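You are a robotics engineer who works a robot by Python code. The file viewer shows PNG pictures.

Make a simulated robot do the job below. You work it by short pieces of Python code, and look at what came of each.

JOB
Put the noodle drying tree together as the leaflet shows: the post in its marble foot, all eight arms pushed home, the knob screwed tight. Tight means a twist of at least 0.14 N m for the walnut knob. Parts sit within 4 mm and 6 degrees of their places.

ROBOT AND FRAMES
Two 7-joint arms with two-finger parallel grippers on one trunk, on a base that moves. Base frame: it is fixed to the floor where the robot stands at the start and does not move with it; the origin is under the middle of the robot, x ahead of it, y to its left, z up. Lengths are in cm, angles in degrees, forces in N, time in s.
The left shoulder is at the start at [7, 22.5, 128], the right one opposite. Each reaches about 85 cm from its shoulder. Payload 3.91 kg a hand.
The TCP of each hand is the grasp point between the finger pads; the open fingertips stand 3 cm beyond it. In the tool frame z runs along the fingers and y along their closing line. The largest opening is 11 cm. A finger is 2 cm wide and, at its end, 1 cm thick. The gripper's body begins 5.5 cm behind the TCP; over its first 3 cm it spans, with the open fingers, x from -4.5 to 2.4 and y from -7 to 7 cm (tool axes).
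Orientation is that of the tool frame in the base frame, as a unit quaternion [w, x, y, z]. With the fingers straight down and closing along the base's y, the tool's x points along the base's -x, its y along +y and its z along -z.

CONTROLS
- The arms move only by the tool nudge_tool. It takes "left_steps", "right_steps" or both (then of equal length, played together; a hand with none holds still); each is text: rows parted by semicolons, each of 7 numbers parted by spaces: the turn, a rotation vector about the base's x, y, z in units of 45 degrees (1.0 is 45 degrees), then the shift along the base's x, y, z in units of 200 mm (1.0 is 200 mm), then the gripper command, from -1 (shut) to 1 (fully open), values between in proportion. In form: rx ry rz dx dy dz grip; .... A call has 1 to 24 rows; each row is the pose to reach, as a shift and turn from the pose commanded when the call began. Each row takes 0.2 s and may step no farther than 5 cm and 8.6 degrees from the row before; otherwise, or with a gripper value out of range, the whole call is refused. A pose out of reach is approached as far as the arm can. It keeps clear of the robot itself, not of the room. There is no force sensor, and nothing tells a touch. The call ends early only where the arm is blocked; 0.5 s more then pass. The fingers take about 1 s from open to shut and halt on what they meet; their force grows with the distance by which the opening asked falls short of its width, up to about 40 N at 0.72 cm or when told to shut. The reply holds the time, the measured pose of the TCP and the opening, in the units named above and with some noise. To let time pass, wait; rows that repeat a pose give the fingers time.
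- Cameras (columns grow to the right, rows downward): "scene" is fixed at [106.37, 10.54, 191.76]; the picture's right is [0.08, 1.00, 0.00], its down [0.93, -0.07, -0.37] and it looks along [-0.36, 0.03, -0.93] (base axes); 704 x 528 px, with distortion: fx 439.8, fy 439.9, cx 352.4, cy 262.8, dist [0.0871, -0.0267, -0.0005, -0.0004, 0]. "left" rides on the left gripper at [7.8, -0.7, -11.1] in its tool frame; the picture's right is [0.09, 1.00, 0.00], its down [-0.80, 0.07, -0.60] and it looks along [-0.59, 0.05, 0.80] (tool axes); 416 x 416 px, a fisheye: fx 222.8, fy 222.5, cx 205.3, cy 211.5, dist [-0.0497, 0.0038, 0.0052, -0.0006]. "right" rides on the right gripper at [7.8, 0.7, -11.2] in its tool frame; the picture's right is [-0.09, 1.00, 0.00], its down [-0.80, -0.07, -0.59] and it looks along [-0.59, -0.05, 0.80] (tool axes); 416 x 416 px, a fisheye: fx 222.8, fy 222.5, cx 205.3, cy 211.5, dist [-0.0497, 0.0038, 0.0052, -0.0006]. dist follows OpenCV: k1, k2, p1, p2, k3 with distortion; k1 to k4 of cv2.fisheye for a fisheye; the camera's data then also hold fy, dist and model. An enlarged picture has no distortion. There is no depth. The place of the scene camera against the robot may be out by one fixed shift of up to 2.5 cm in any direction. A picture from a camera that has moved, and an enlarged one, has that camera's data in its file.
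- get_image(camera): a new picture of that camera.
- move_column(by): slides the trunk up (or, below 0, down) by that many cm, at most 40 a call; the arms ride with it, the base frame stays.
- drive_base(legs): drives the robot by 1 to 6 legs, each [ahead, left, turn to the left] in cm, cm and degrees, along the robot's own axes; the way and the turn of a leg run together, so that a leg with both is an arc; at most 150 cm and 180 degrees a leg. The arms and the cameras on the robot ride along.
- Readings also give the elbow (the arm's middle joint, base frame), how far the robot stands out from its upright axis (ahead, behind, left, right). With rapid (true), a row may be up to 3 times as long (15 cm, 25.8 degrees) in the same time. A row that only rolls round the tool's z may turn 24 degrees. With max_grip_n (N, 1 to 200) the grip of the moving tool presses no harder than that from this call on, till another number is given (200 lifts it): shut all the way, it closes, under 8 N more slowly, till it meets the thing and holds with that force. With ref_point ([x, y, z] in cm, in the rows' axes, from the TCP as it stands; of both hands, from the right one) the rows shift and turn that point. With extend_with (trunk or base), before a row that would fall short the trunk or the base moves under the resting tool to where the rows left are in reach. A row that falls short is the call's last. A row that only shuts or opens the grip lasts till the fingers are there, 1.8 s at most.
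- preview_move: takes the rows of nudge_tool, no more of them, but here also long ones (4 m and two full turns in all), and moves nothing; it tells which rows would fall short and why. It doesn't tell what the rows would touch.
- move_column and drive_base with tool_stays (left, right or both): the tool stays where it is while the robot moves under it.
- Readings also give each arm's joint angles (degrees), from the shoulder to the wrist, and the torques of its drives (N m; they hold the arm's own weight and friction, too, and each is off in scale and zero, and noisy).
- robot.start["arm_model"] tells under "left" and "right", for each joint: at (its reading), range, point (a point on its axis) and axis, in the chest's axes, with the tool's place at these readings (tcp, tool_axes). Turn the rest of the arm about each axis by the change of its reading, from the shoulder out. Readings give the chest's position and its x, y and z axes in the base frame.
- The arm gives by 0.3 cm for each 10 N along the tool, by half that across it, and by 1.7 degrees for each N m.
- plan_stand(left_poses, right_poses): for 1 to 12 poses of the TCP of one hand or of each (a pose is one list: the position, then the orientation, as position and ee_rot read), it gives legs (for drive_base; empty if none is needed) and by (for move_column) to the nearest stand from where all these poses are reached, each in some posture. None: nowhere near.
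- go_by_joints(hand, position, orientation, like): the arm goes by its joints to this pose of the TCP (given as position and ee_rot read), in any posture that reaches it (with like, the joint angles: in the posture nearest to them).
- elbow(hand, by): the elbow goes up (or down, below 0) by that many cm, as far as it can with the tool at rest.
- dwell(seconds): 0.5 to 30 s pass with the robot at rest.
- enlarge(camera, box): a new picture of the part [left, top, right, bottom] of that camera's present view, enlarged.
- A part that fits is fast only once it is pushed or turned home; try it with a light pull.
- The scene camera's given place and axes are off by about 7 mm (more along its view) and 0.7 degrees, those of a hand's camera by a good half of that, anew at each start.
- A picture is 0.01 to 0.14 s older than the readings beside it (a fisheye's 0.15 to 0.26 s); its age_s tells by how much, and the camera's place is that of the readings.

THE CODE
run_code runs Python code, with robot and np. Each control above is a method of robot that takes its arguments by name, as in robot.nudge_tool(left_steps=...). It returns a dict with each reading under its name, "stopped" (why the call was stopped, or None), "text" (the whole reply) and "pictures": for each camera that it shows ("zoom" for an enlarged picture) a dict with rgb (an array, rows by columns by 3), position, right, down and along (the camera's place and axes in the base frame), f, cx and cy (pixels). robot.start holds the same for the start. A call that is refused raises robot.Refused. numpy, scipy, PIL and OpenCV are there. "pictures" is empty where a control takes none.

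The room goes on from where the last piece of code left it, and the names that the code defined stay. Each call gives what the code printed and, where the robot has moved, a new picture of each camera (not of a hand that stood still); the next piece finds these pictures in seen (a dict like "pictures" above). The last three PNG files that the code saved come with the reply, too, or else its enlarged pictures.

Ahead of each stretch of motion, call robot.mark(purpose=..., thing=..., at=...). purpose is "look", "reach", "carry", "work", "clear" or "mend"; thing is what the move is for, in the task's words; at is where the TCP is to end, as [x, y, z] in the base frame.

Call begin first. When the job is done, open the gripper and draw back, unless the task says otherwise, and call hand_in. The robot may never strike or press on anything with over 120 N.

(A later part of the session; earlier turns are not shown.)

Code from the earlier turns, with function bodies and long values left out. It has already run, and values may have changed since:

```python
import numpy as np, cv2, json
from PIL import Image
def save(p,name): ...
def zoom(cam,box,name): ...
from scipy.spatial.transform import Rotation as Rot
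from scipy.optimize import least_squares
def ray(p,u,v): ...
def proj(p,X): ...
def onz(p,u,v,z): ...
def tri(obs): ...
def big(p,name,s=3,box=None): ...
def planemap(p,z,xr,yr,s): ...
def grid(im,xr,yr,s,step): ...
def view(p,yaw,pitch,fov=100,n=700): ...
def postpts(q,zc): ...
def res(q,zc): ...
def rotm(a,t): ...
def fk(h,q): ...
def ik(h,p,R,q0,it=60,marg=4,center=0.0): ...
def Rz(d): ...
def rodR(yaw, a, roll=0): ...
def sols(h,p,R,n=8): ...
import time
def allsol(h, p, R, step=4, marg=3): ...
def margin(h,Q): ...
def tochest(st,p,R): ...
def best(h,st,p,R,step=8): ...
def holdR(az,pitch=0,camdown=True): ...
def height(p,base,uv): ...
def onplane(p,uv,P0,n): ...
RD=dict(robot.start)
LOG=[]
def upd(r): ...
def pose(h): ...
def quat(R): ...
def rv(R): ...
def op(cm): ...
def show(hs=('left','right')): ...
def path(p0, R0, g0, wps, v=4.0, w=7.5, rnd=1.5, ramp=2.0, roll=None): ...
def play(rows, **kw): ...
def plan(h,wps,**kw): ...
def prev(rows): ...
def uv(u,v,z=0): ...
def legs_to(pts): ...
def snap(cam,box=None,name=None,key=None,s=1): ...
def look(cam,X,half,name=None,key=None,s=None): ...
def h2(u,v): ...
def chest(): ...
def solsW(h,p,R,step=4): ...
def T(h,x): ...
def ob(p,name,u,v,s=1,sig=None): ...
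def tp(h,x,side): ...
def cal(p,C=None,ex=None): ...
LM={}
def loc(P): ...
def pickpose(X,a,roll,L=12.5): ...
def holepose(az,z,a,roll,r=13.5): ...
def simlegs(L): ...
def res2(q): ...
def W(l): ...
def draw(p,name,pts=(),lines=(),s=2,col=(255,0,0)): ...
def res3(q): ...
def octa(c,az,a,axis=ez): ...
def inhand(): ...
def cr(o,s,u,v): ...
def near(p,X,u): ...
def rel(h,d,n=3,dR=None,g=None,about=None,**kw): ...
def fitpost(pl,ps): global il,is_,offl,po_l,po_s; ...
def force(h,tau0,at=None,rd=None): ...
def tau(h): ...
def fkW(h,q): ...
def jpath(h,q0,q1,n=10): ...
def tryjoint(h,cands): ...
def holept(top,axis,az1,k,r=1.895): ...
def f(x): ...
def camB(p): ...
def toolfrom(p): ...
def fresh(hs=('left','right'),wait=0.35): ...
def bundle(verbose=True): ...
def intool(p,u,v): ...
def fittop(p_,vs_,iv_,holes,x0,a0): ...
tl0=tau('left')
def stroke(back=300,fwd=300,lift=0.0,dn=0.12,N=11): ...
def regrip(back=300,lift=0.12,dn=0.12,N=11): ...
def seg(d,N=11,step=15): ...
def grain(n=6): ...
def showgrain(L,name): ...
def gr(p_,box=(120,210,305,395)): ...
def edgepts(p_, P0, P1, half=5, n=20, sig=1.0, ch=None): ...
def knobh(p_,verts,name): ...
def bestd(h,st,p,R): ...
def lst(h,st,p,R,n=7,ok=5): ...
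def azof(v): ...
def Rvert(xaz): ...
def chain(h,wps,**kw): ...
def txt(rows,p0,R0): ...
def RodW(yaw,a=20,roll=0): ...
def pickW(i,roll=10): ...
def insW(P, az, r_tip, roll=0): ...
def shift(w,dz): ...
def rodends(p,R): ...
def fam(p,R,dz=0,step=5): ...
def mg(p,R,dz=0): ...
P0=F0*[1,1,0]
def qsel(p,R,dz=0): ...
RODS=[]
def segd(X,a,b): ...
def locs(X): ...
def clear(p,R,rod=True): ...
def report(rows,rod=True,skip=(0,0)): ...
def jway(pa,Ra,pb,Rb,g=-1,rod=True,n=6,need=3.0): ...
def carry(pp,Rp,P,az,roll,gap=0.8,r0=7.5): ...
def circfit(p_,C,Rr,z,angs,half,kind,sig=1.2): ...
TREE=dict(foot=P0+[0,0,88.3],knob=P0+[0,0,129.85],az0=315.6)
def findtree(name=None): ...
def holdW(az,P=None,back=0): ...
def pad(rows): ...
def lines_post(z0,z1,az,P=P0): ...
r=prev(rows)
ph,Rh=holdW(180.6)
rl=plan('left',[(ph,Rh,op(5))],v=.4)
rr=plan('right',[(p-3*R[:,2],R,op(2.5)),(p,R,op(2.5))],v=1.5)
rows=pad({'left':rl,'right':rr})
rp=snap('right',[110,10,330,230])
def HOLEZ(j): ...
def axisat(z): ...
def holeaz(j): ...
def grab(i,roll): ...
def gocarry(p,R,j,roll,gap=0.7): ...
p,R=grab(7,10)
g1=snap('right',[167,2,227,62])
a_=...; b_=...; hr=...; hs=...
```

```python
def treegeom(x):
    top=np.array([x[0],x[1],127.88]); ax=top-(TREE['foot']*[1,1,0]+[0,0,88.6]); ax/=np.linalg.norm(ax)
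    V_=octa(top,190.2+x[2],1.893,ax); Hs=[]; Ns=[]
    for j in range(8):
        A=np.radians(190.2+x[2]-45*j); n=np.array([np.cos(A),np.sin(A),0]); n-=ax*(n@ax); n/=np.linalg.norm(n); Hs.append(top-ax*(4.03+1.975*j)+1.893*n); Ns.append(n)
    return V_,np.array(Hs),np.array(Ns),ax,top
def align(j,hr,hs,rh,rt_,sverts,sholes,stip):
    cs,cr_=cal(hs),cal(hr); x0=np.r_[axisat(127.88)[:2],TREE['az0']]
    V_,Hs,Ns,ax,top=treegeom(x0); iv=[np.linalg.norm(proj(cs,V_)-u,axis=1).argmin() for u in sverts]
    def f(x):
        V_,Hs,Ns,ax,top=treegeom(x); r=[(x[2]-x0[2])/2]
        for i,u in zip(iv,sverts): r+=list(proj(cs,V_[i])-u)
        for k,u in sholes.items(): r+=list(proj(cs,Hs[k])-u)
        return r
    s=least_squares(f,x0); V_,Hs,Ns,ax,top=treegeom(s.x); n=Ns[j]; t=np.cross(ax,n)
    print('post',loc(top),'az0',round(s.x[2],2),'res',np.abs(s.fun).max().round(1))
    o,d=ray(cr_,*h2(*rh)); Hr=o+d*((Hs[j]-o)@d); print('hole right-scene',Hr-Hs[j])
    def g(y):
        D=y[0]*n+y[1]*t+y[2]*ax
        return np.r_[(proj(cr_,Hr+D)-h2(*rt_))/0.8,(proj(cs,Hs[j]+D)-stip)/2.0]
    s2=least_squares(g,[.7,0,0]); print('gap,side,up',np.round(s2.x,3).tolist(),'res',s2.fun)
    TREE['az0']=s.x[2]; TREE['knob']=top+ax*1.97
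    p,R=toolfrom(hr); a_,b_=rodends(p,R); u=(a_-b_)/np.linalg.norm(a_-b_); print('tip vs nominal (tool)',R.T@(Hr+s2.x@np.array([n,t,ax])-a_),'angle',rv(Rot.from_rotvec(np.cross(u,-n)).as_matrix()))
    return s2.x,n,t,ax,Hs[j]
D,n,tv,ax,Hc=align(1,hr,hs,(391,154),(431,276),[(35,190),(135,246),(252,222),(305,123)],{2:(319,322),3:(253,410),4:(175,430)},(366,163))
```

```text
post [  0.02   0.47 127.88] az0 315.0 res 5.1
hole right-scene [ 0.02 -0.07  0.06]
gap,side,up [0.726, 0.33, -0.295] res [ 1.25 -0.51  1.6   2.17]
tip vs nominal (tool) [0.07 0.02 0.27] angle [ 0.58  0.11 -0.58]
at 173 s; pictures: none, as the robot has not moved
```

```python
robot.mark(purpose='work',thing='arm',at=(pose('right')[0]-n*3.4).tolist())
fresh(['right']); a_,b_=rodends(*pose('right'))
d=-(D[0]-0.2)*n-D[1]*tv-D[2]*0.85*ax
p,R=pose('right'); play({'right':[(p+d*.6,R,-1),(p+d,R,-1),(p+d,R,-1)]}); time.sleep(.4)
def hover(j):
    x=np.r_[axisat(127.88)[:2],TREE['az0']]; V_,Hs,Ns,ax,top=treegeom(x)
    hr=snap('right',[168,0,224,56]); hs=look('scene',Hs[j]*0.6+0.4*top,24); a_,b_=rodends(*toolfrom(hr))
    big(hr,'a.png',2); big(hs,'b.png',1)
    print('pred right hole',np.round(proj(cal(hr),Hs[j])*2+.5),'tip',np.round(proj(cal(hr),a_)*2+.5)); c=cal(hs)
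    print('pred scene verts',[np.round(proj(c,v)).tolist() for v in V_ if 90<azof(v-top)<300],'holes',{k:np.round(proj(c,Hs[k])).tolist() for k in range(8) if 110<azof(Ns[k])<260},'hole',np.round(proj(c,Hs[j])),'tip',np.round(proj(c,a_)))
    return hr,hs
hr,hs=hover(1)
```

```text
pred right hole [449. 273.] tip [441. 309.]
pred scene verts [[103.0, 214.0], [200.0, 269.0], [313.0, 241.0], [373.0, 145.0], [347.0, 40.0]] holes {2: [386.0, 344.0], 3: [319.0, 432.0], 4: [240.0, 450.0]} hole [392. 216.] tip [413. 214.]
at 173 s; pictures: scene, right, a.png, b.png
```

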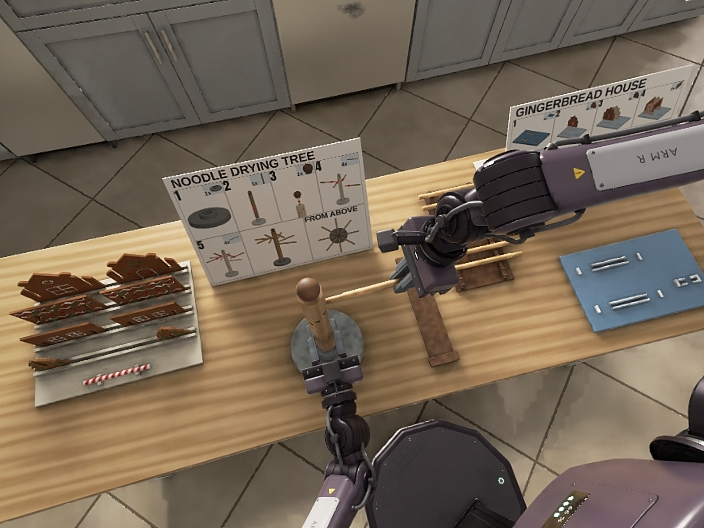

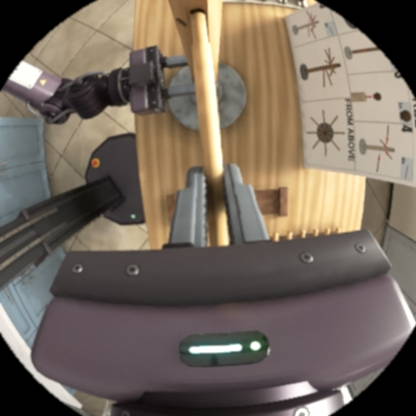

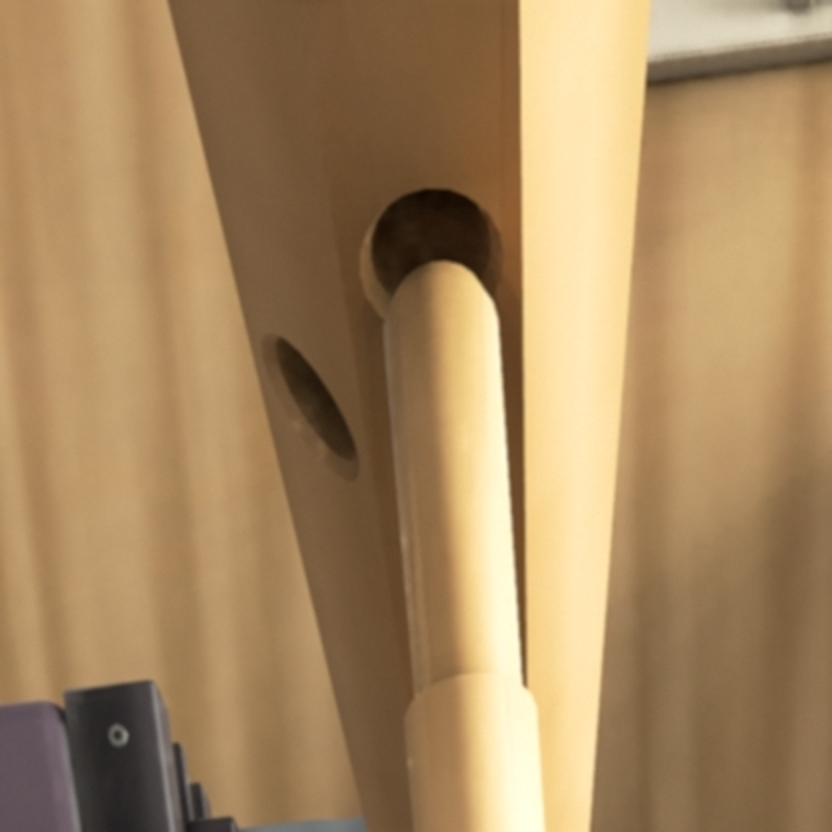

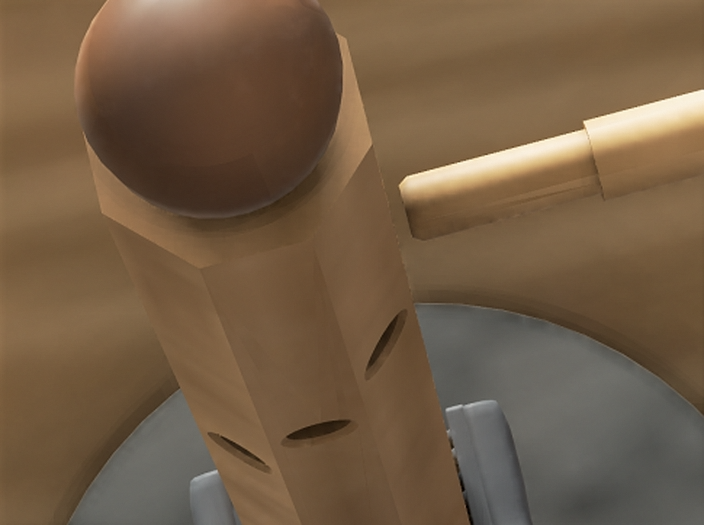

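```python
D,n,tv,ax,Hc=align(1,hr,hs,(431,266),(441,311),[(103,213),(202,268),(315,241),(372,146)],{2:(386,345),3:(318,432),4:(239,452)},(406,211))
```

```text
post [  0.02   0.47 127.88] az0 314.89 res 2.1
hole right-scene [ 0.15 -0.01  0.03]
gap,side,up [0.222, 0.059, -0.106] res [ 0.01 -0.01  0.02  0.03]
tip vs nominal (tool) [ 0.05 -0.    0.22] angle [ 0.55  0.1  -0.65]
at 173 s; pictures: none, as the robot has not moved
```

```python
def pushrep(tag):
    p,R=pose('right'); Fr=force('right',tr0,at=rodends(p,R)[0]); Fl=force('left',tl0)
    B=np.array([-n,tv,ax]); print(tag,'moved',B@(np.array(LOG[-1]['right_position'])-pr0),'F',B@Fr,'| left moved',B@(np.array(LOG[-1]['left_position'])-pl0),'F',B@Fl); return (B@Fr)[0]
tr0=tau('right');tl0=tau('left');pr0=np.array(LOG[-1]['right_position']);pl0=np.array(LOG[-1]['left_position'])
p,R=pose('right'); c=-D[1]*tv-D[2]*ax
play({'right':[(p+c,R,-1),(p+c-.3*n,R,-1),(p+c-.6*n,R,-1),(p+c-.9*n,R,-1)]}); cmd=0.9; Fp=pushrep(cmd)
while cmd<2.6 and Fp<6:
    rel('right',-0.6*n,2); cmd+=.6; Fp=pushrep(round(cmd,2))
time.sleep(.3); hr,hs=hover(1)
```

```text
0.9 moved [ 0.58 -0.06  0.1 ] F [ 6.02  0.39 -0.49] | left moved [ 0.12 -0.12  0.04] F [-4.93  1.99 -0.04]
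pred right hole [466. 377.] tip [441. 309.]
pred scene verts [[103.0, 213.0], [200.0, 269.0], [313.0, 241.0], [374.0, 145.0], [348.0, 40.0]] holes {2: [386.0, 344.0], 3: [319.0, 432.0], 4: [240.0, 450.0]} hole [392. 216.] tip [375. 227.]
at 174 s; pictures: scene, right, left, a.png, b.png
```

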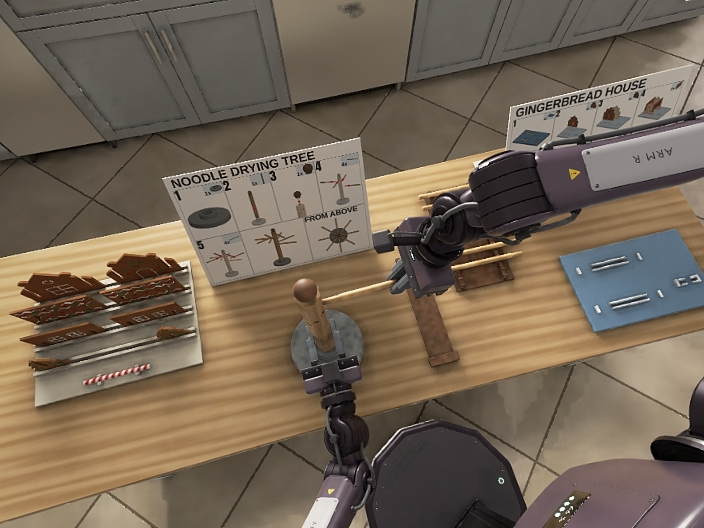

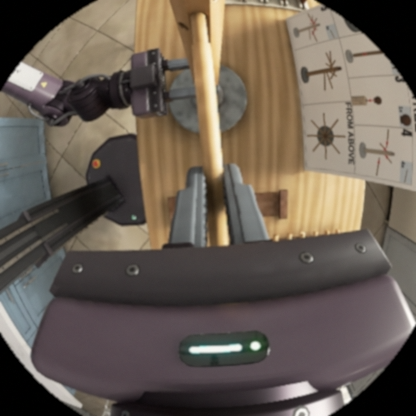

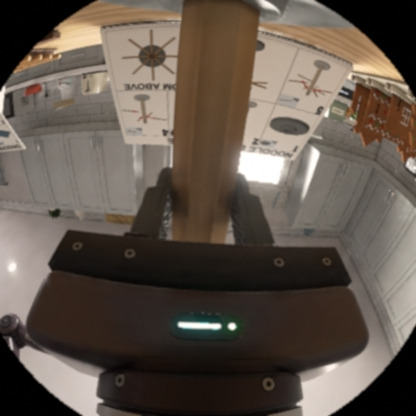

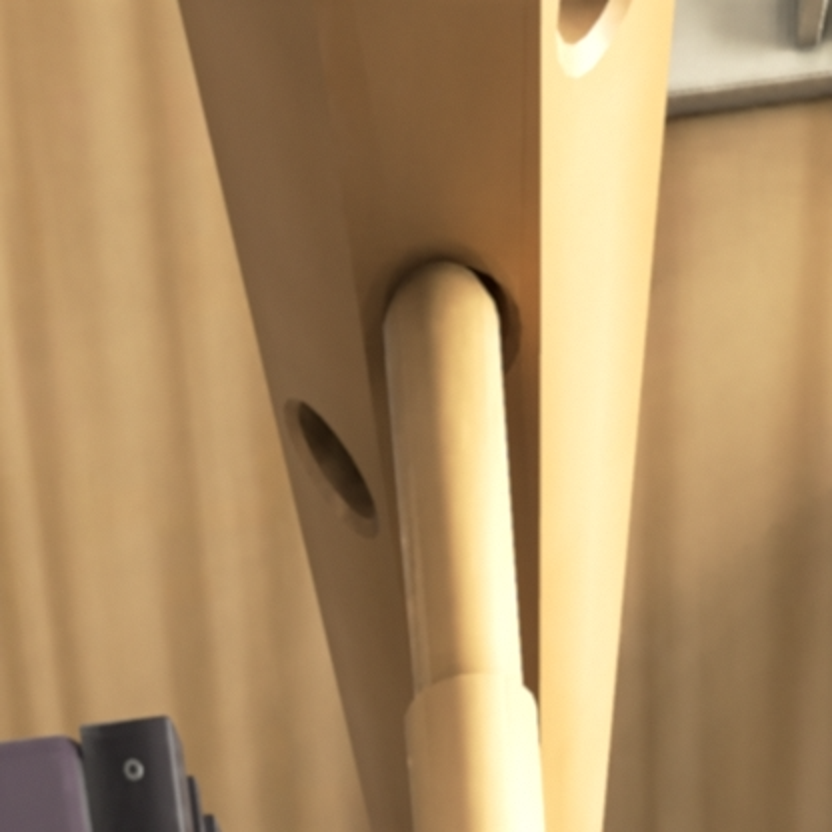

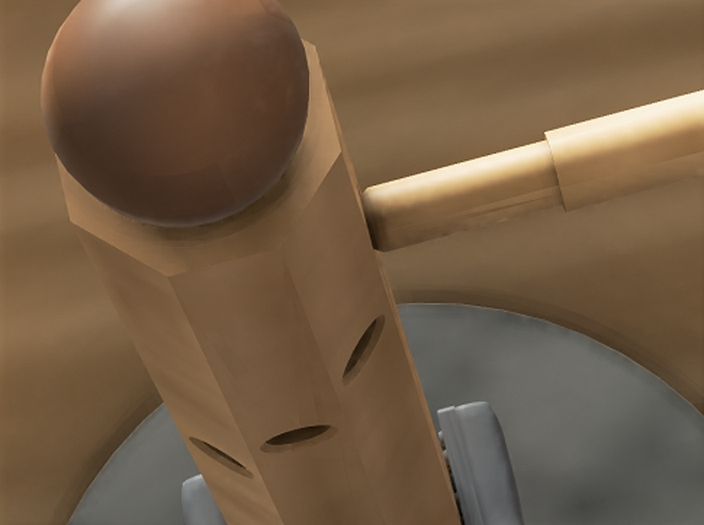

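```python
robot.mark(purpose='mend',thing='arm',at=(pose('right')[0]-n*2.4).tolist())
p,R=pose('right'); c=0.07*tv-0.12*ax
play({'right':[(p+.55*n,R,-1),(p+.55*n+c,R,-1),(p+.55*n+c,R,-1)]}); cmd-=.55; pushrep(cmd)
upd(robot.dwell(seconds=0.5)); pushrep(cmd); hr,hs=hover(1)
```

```text
0.35 moved [ 0.22 -0.04  0.09] F [ 1.54  0.1  -0.77] | left moved [ 0.09 -0.04  0.05] F [-2.06 -0.13  0.54]
0.35 moved [ 0.22 -0.05  0.08] F [0.24 0.02 0.67] | left moved [ 0.08 -0.05  0.05] F [-2.13 -0.02  0.42]
pred right hole [455. 327.] tip [441. 309.]
pred scene verts [[103.0, 213.0], [200.0, 269.0], [313.0, 241.0], [374.0, 145.0], [348.0, 40.0]] holes {2: [386.0, 344.0], 3: [319.0, 432.0], 4: [240.0, 450.0]} hole [392. 216.] tip [393. 220.]
at 176 s; pictures: scene, a.png, b.png
```

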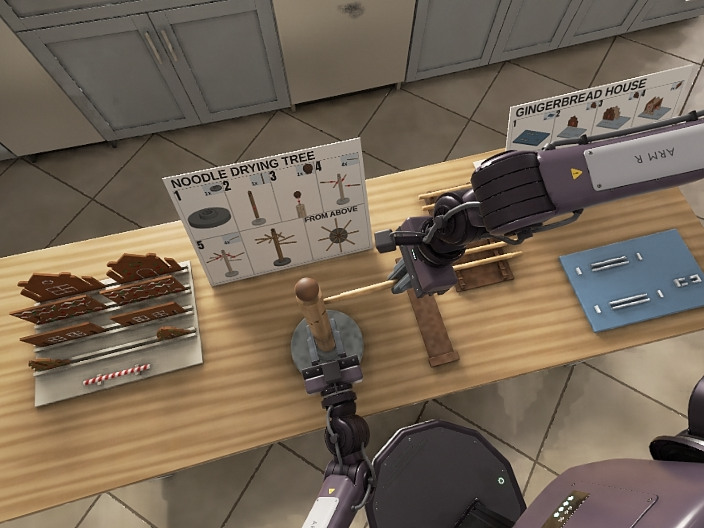

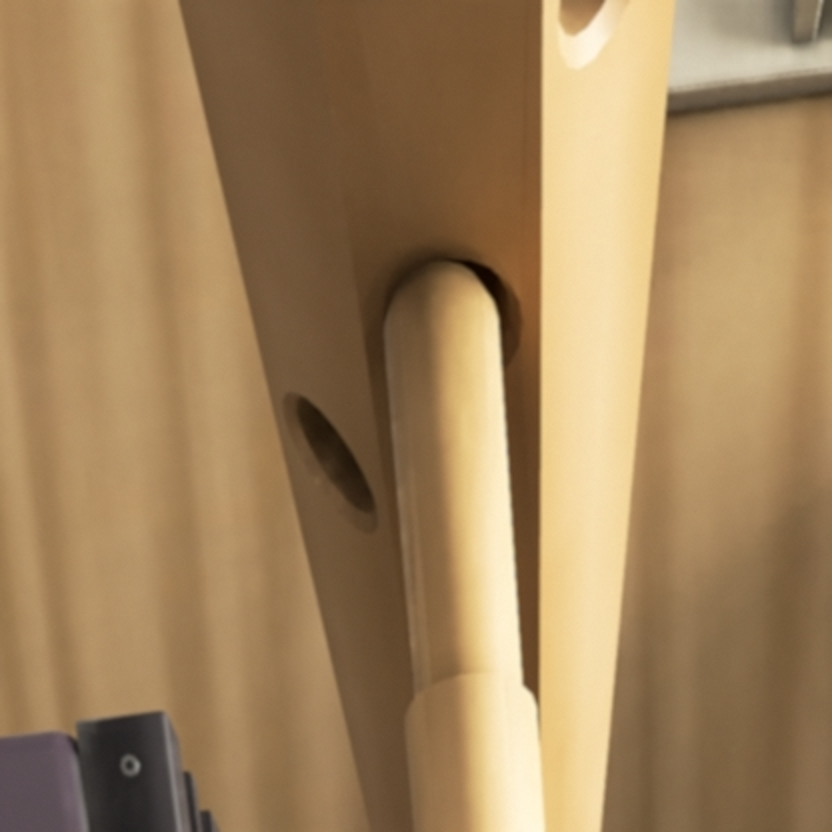

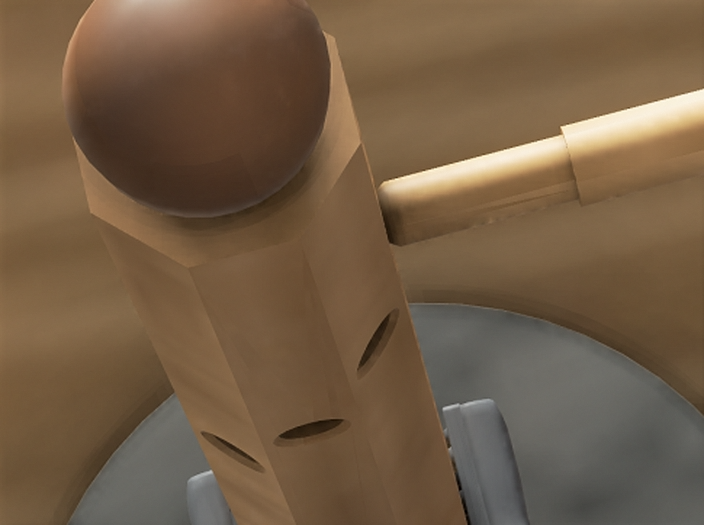

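```python
p,R=pose('right'); c=0.07*tv-0.10*ax+0.12*n
play({'right':[(p+c,R,-1),(p+c,R,-1)]}); cmd-=.12
upd(robot.dwell(seconds=0.5)); pushrep(cmd); hr,hs=hover(1)
```

```text
0.22999999999999998 moved [ 0.16  0.04 -0.24] F [-0.22  0.08  0.3 ] | left moved [-0.06 -0.06 -0.07] F [-0.39 -0.18  0.98]
pred right hole [438. 289.] tip [441. 309.]
pred scene verts [[103.0, 213.0], [200.0, 269.0], [313.0, 241.0], [374.0, 145.0], [348.0, 40.0]] holes {2: [386.0, 344.0], 3: [319.0, 432.0], 4: [240.0, 450.0]} hole [392. 216.] tip [400. 213.]
at 177 s; pictures: scene, a.png, b.png
```

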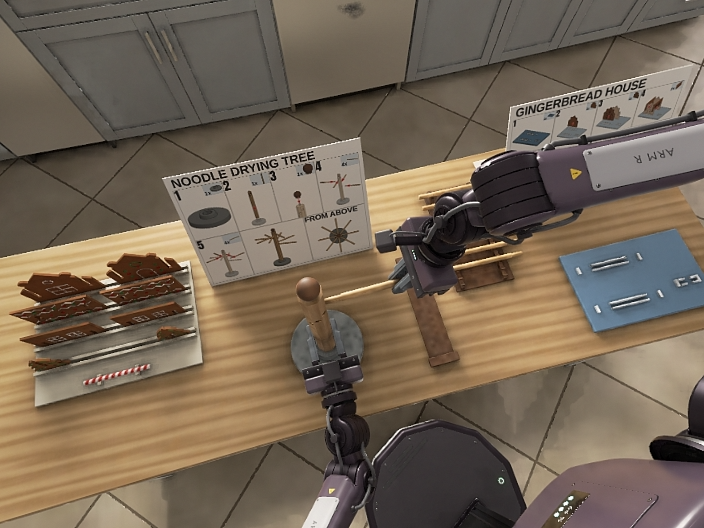

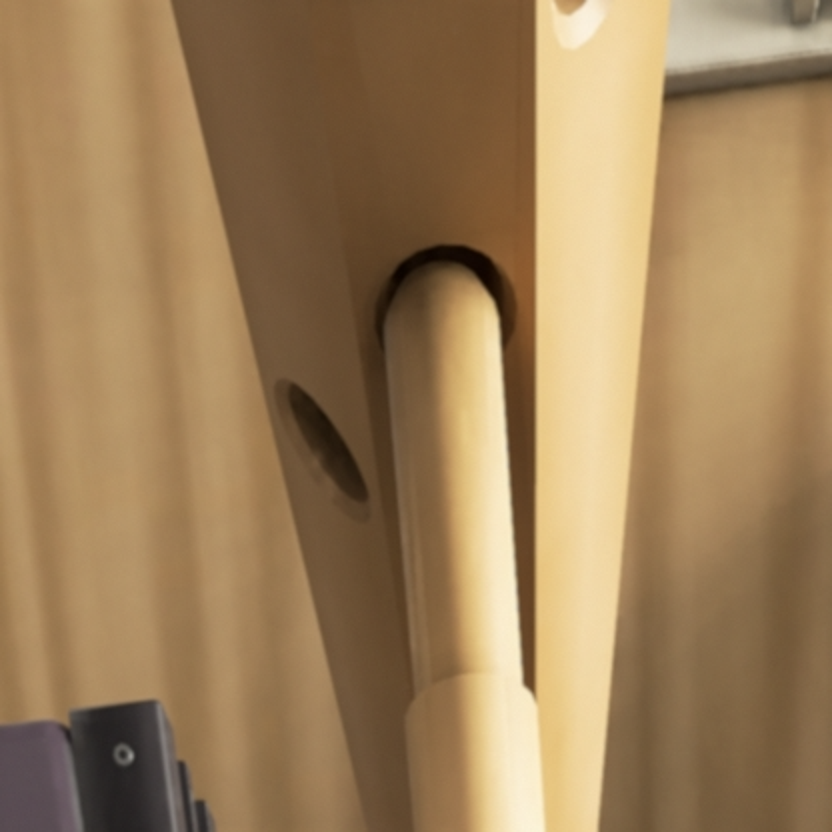

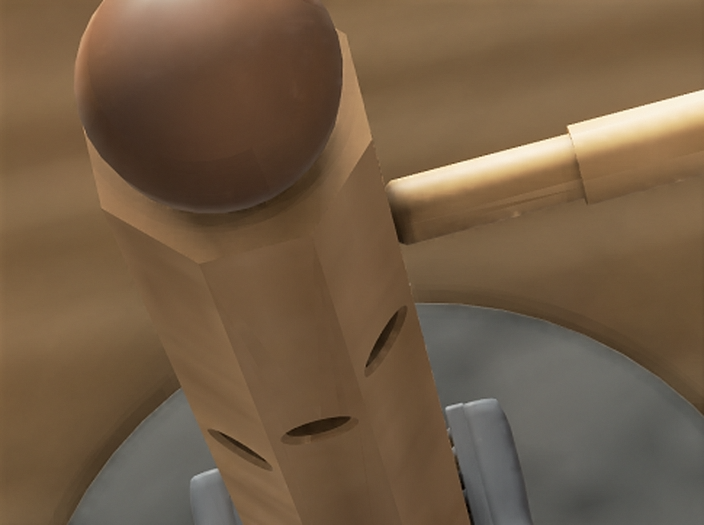

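```python
robot.mark(purpose='work',thing='arm',at=(pose('right')[0]-n*2.6).tolist())
p,R=pose('right'); c=0.03*tv-0.05*ax
play({'right':[(p+c,R,-1),(p+c-.2*n,R,-1),(p+c-.45*n,R,-1),(p+c-.7*n,R,-1)]}); cmd+=0.7; Fp=pushrep(cmd)
while cmd<2.7 and Fp<4:
    rel('right',-0.6*n,2); cmd+=.6; Fp=pushrep(round(cmd,2))
time.sleep(.3); hr,hs=hover(1)
```

```text
0.9299999999999999 moved [ 0.96  0.02 -0.3 ] F [-0.74  0.27  0.92] | left moved [-0.05 -0.06 -0.07] F [-0.25 -0.63  1.35]
1.53 moved [ 1.49 -0.01 -0.2 ] F [0.37 0.27 0.24] | left moved [-0.04 -0.07 -0.07] F [ 0.32 -0.38  0.91]
2.13 moved [ 2.06 -0.1  -0.18] F [-1.65 -0.13  1.68] | left moved [-0.05 -0.07 -0.07] F [-0.19  0.94  0.49]
2.73 moved [ 2.71  0.06 -0.29] F [-2.08  0.06  2.47] | left moved [-0.05 -0.06 -0.07] F [-0.08 -0.81  1.36]
pred right hole [466. 641.] tip [441. 309.]
pred scene verts [[103.0, 213.0], [200.0, 269.0], [313.0, 241.0], [374.0, 145.0], [348.0, 40.0]] holes {2: [386.0, 344.0], 3: [319.0, 432.0], 4: [240.0, 450.0]} hole [392. 216.] tip [239. 258.]
at 180 s; pictures: scene, right, left, a.png, b.png
```

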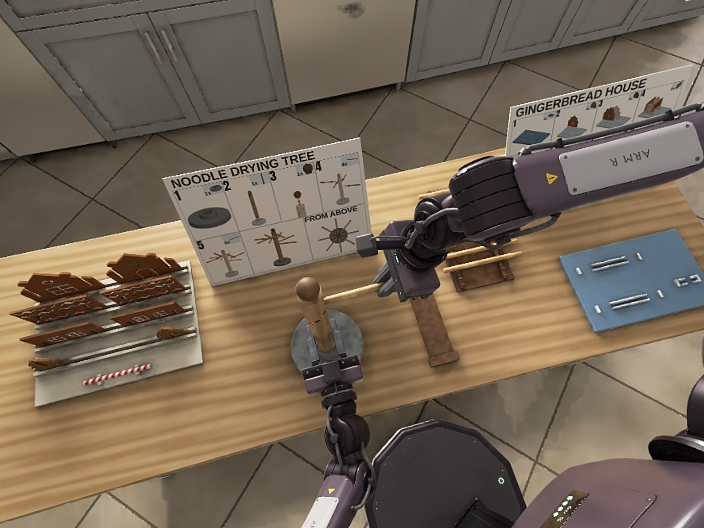

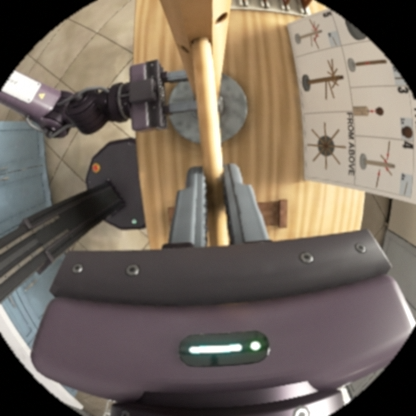

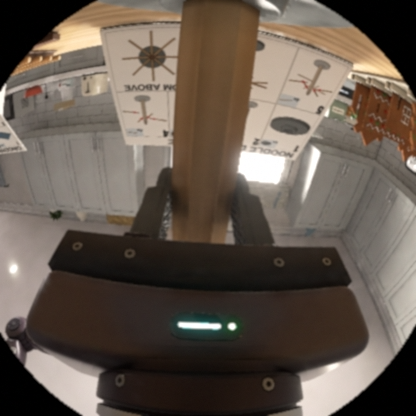

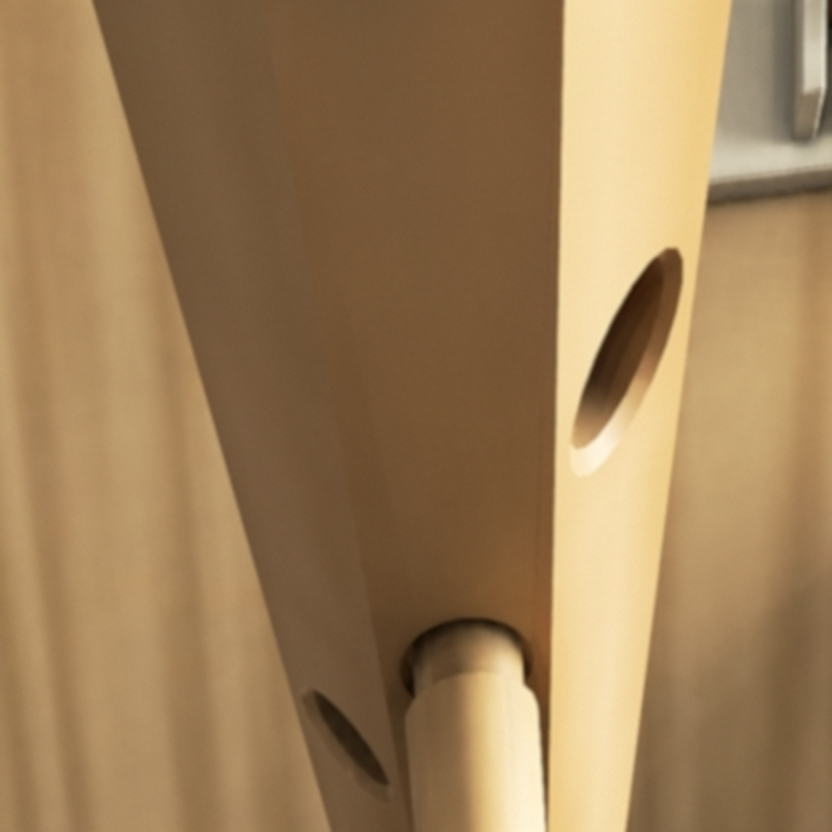

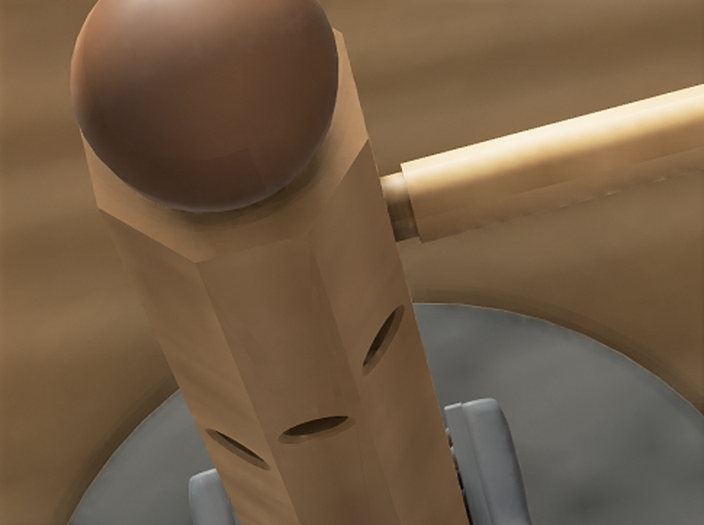

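```python
tr0=tau('right');tl0=tau('left');pr0=np.array(LOG[-1]['right_position']);pl0=np.array(LOG[-1]['left_position']); cmd=0
def strip(pics,name,box=None):
    Image.fromarray(np.hstack([np.asarray(p['rgb']).astype(np.uint8)[box[1]:box[3],box[0]:box[2]] if box else np.asarray(p['rgb']).astype(np.uint8) for p in pics])).save(name)
SS=[];RS=[]
for i in range(4):
    rel('right',-0.5*n,2); cmd+=.5; Fp=pushrep(round(cmd,2)); time.sleep(.3)
    SS.append(look('scene',Hc,24)); RS.append(snap('right',[182,22,222,62]))
    if Fp>13: break
strip(SS,'a.png',(150,100,450,400)); strip(RS,'b.png')
```

```text
0.5 moved [ 0.41 -0.07  0.1 ] F [ 1.13 -0.08 -0.41] | left moved [0.14 0.02 0.04] F [-1.31  0.61 -0.68]
1.0 moved [ 0.71 -0.13  0.11] F [ 6.18 -0.1  -1.55] | left moved [ 0.12 -0.02  0.06] F [-4.62  3.65 -1.26]
1.5 moved [ 1.09 -0.06  0.11] F [11.11  0.63 -3.66] | left moved [ 0.32 -0.02  0.12] F [-7.28  1.16 -1.33]
2.0 moved [ 1.51 -0.09  0.27] F [14.96  0.18 -5.11] | left moved [0.55 0.24 0.17] F [-11.32   2.49  -3.11]
at 183 s; pictures: scene, right, left, a.png, b.png
```

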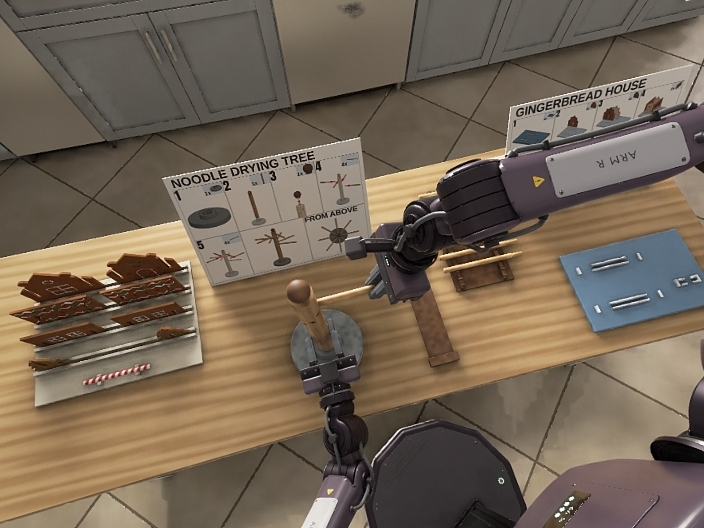

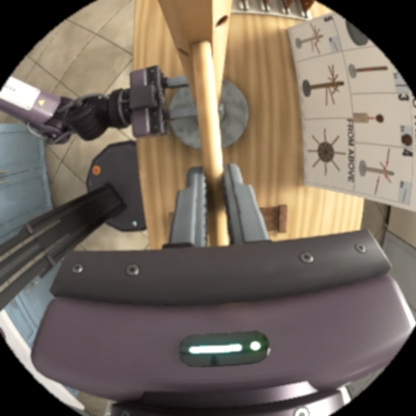

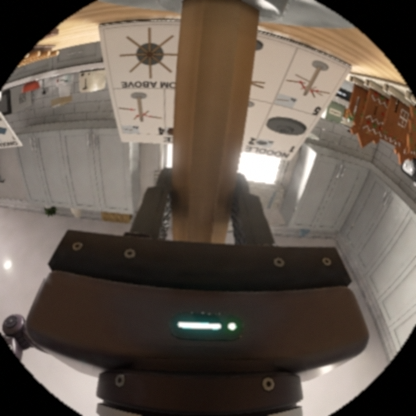

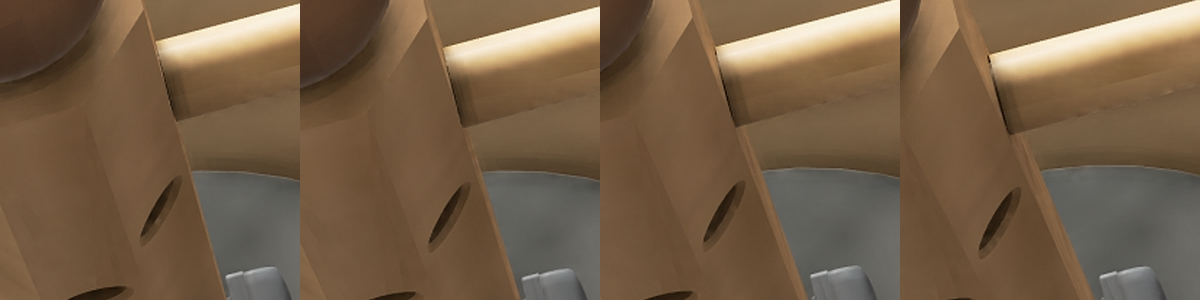

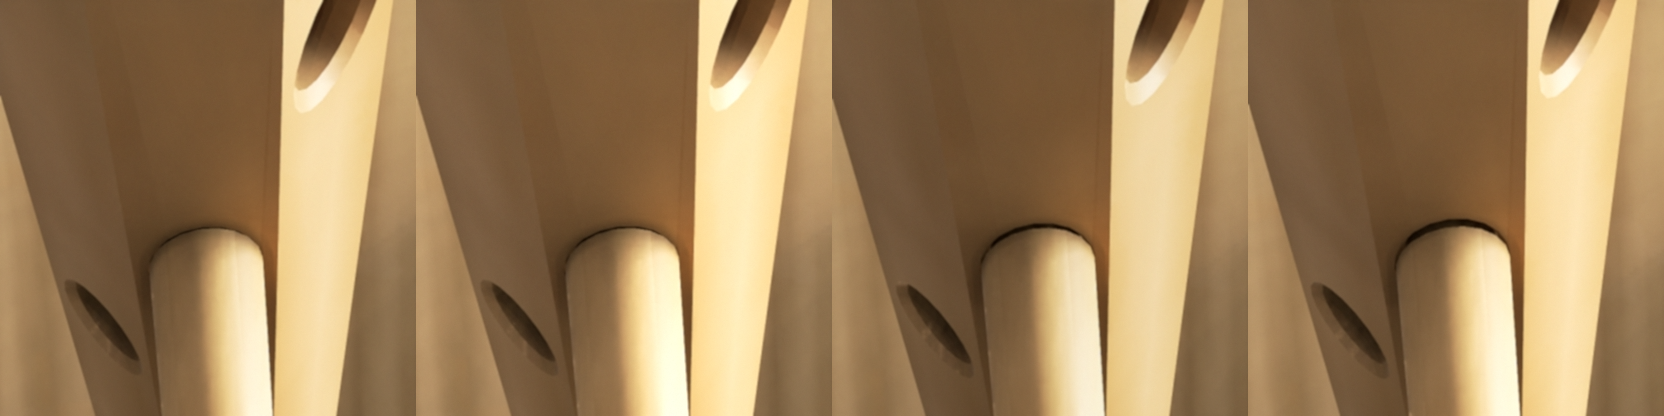

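```python
rel('right',1.6*n,4); cmd-=1.6; pushrep(round(cmd,2)); time.sleep(.3); SS=[look('scene',Hc,24)]; RS=[snap('right',[182,22,222,62])]
rel('right',0.4*n,2); cmd-=.4; pushrep(round(cmd,2)); time.sleep(.3); SS.append(look('scene',Hc,24)); RS.append(snap('right',[182,22,222,62]))
strip(SS,'a.png',(150,100,450,400)); strip(RS,'b.png')
```

```text
0.4 moved [ 0.26 -0.03  0.06] F [-0.62  0.11  1.17] | left moved [0.1  0.08 0.08] F [-1.42  0.1  -0.02]
-0.0 moved [-0.02  0.04  0.03] F [ 0.47  0.48 -0.41] | left moved [0.04 0.1  0.07] F [ 0.11  0.2  -0.86]
at 185 s; pictures: scene, right, left, a.png, b.png
```

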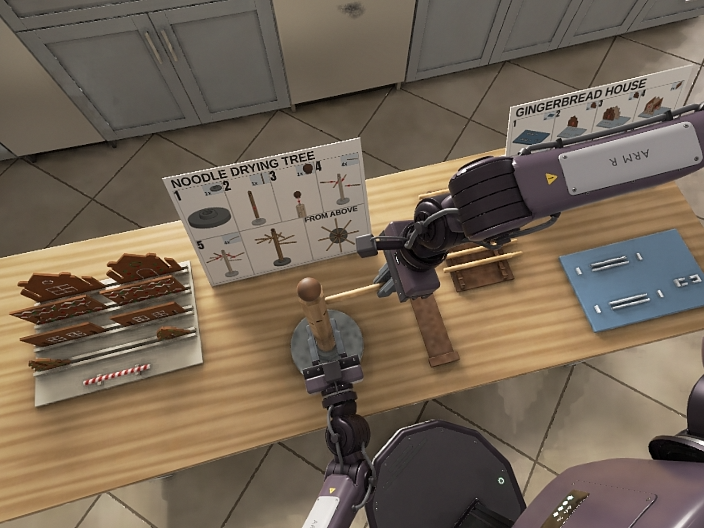

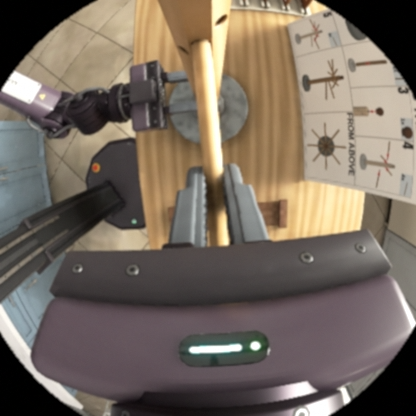

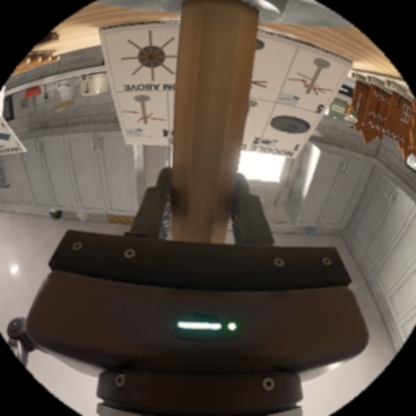

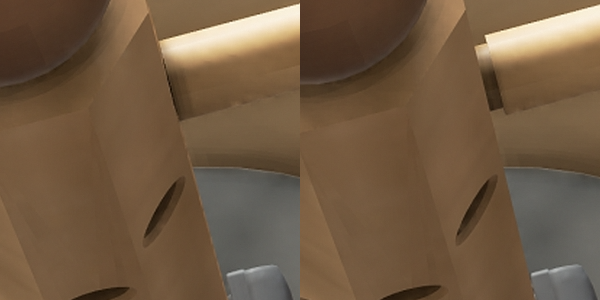

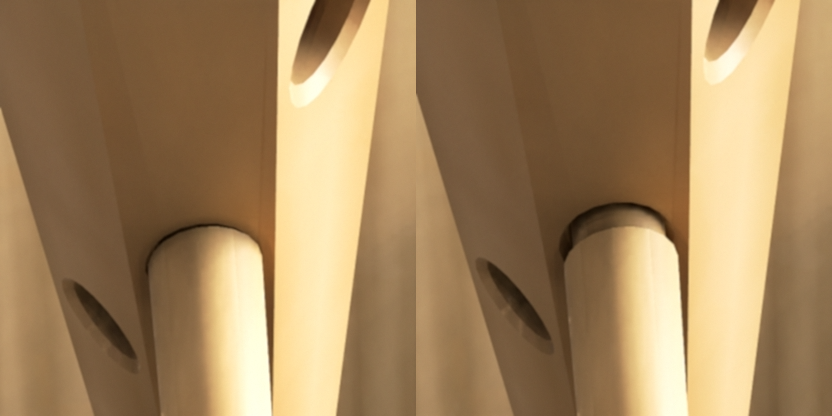

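```python
rel('right',-0.75*n,3); cmd+=.75; pushrep(round(cmd,2))
robot.mark(purpose='clear',thing='arm',at=(pose('right')[0]+[0,0,4]).tolist())
p,R=pose('right'); play({'right':[(p,R,op(2.5)),(p-1.5*R[:,2],R,op(2.5)),(p-3.5*R[:,2],R,op(2.5))]}); time.sleep(.4)
s1=look('scene',Hc+6*n,40,'a.png'); r1=snap('right',[150,10,250,110],'b.png',s=2)
fresh(); a,b=findtree(); pl,Rl=pose('left'); print('post in left hand',Rl.T@(axisat(pl[2])-pl),azof(-Rl[:,2]))
```

```text
0.75 moved [ 0.76 -0.29  0.12] F [ 3.72  0.16 -1.02] | left moved [0.2  0.02 0.08] F [-4.07  0.68 -0.76]
foot [ 0.23  0.04 88.  ] 0.41 knob [ -0.09   0.52 129.85] 1.06
post in left hand [0.01 0.07 1.31] 180.48230654447474
at 188 s; pictures: scene, right, left, a.png, b.png
```

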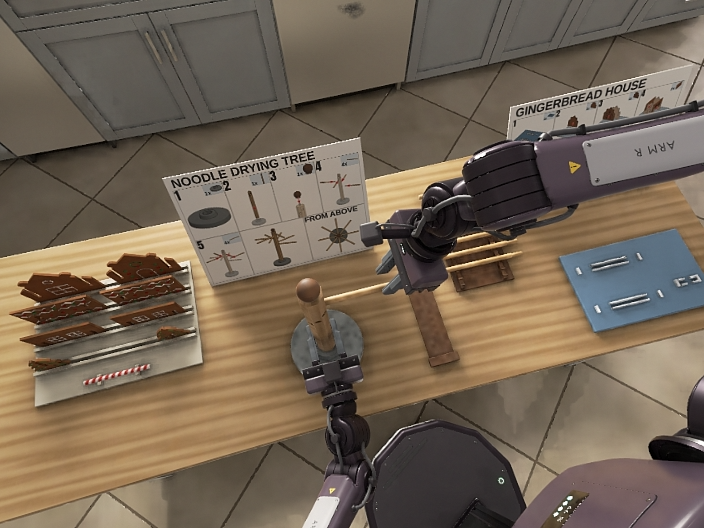

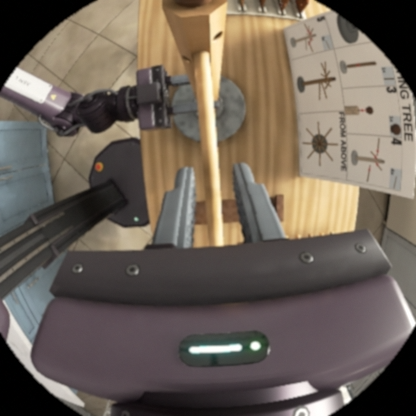

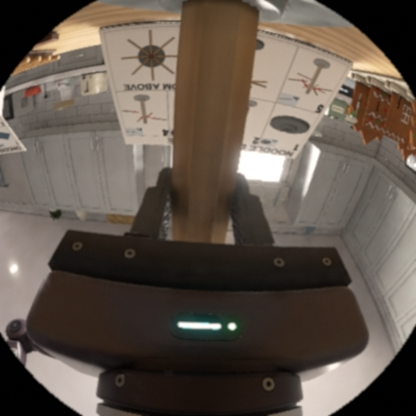

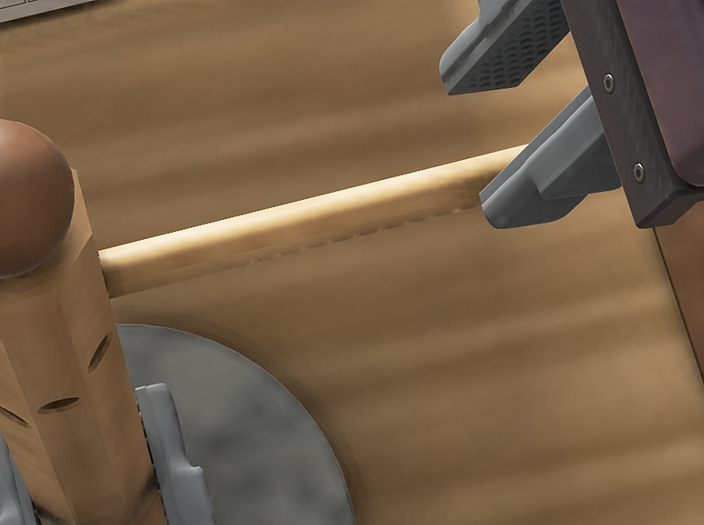

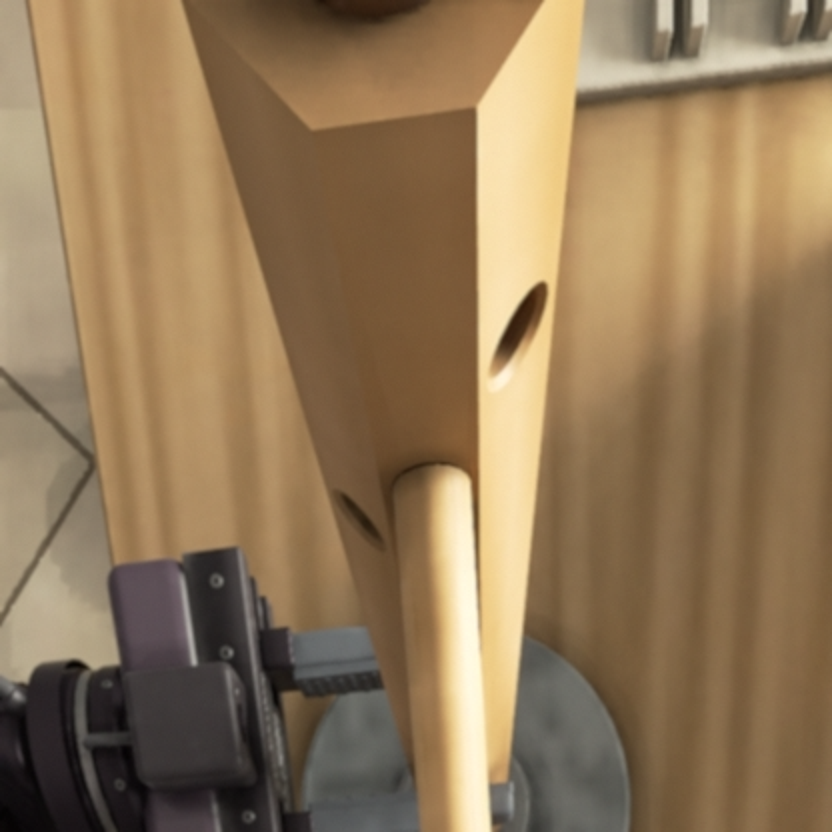

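```python
INS=[1]
def setrods(): RODS[:]=[(holeaz(j),HOLEZ(j)) for j in INS]
def swingrows(p,R,c,deg,g,c_end=None,w=4.0):
    n=max(2,int(np.ceil(abs(deg)/w))); t=np.r_[0.3,0.7,np.ones(n-2),0.7,0.3].cumsum(); t/=t[-1]; c_end=c if c_end is None else c_end
    return [(c+(c_end-c)*x+Rz(deg*x)@(p-c),Rz(deg*x)@R,g) for x in t]
def backrows(i,roll):
    setrods(); p0,R0=pose('right'); pa=p0+[0,0,2.0]; p,R=pickW(i,roll); pb=p-5.5*R[:,2]
    w=jway(pa,R0,pb,R,g=op(2.5),rod=False,need=2.2)
    rows=plan('right',[(pa,R0,op(2.5))]+w+[(pb,R,op(2.5))],v=3,w=8); print(len(rows),report(rows,False,(2,2))); return rows
fresh(); rr=backrows(6,10)
pl,Rl=pose('left'); c=axisat(pl[2]); cend=TREE['foot']*[1,1,0]+[0,0,pl[2]]; cend=(cend+P0+[0,0,pl[2]])/2
rl=[(pl,Rl,-1)]*14+swingrows(pl,Rl,c,-70,-1,cend)
rows=pad({'left':rl,'right':rr}); r=prev(rows)
if 'every row' in r['text']:
    robot.mark(purpose='reach',thing='next arm, while turning the tree',at=pickW(6)[0].tolist())
    play(rows); TREE['az0']-=70; fresh(); show(); a,b=findtree('a.png'); print(tau('left'))
```

```text
bulge [3 0 6] clear 2.4 [ 134.   47. -122.  115.  -57.   23.  -78.] [  83.   48. -126.   86.  -65.  -18.   75.]
26 {'post': 8.3, 'rods': 2.1, 'N': 16.1, 'G': 17.7, 'rack': 5.0}
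every row is in reach
left [ 87.47   4.96 102.27] x [-0.    0.01 -1.  ] z [-0.53  0.85  0.01] open 3.95 q [48.6, 6.3, -100.0, 18.9, 36.1, 82.6, 82.6] elbow [122.53, 2.48, 122.77]
right [71.14 41.7  95.25] x [-0.09  0.94  0.33] z [-0.22  0.31 -0.93] open 2.46 q [80.7, 49.9, -122.4, 86.8, -65.9, -20.0, 73.6] elbow [80.03, 55.67, 138.67]
t 196.3 base [129.13, 39.48, -139.5] chest [129.15, 39.21, 143.02]
foot [ 0.09  0.65 88.  ] 2.11 knob [  0.22   0.63 129.85] 0.98
[16.3   0.14  2.21  0.51  0.57 -0.06  0.12]
at 196 s; pictures: scene, right, left, a.png
```

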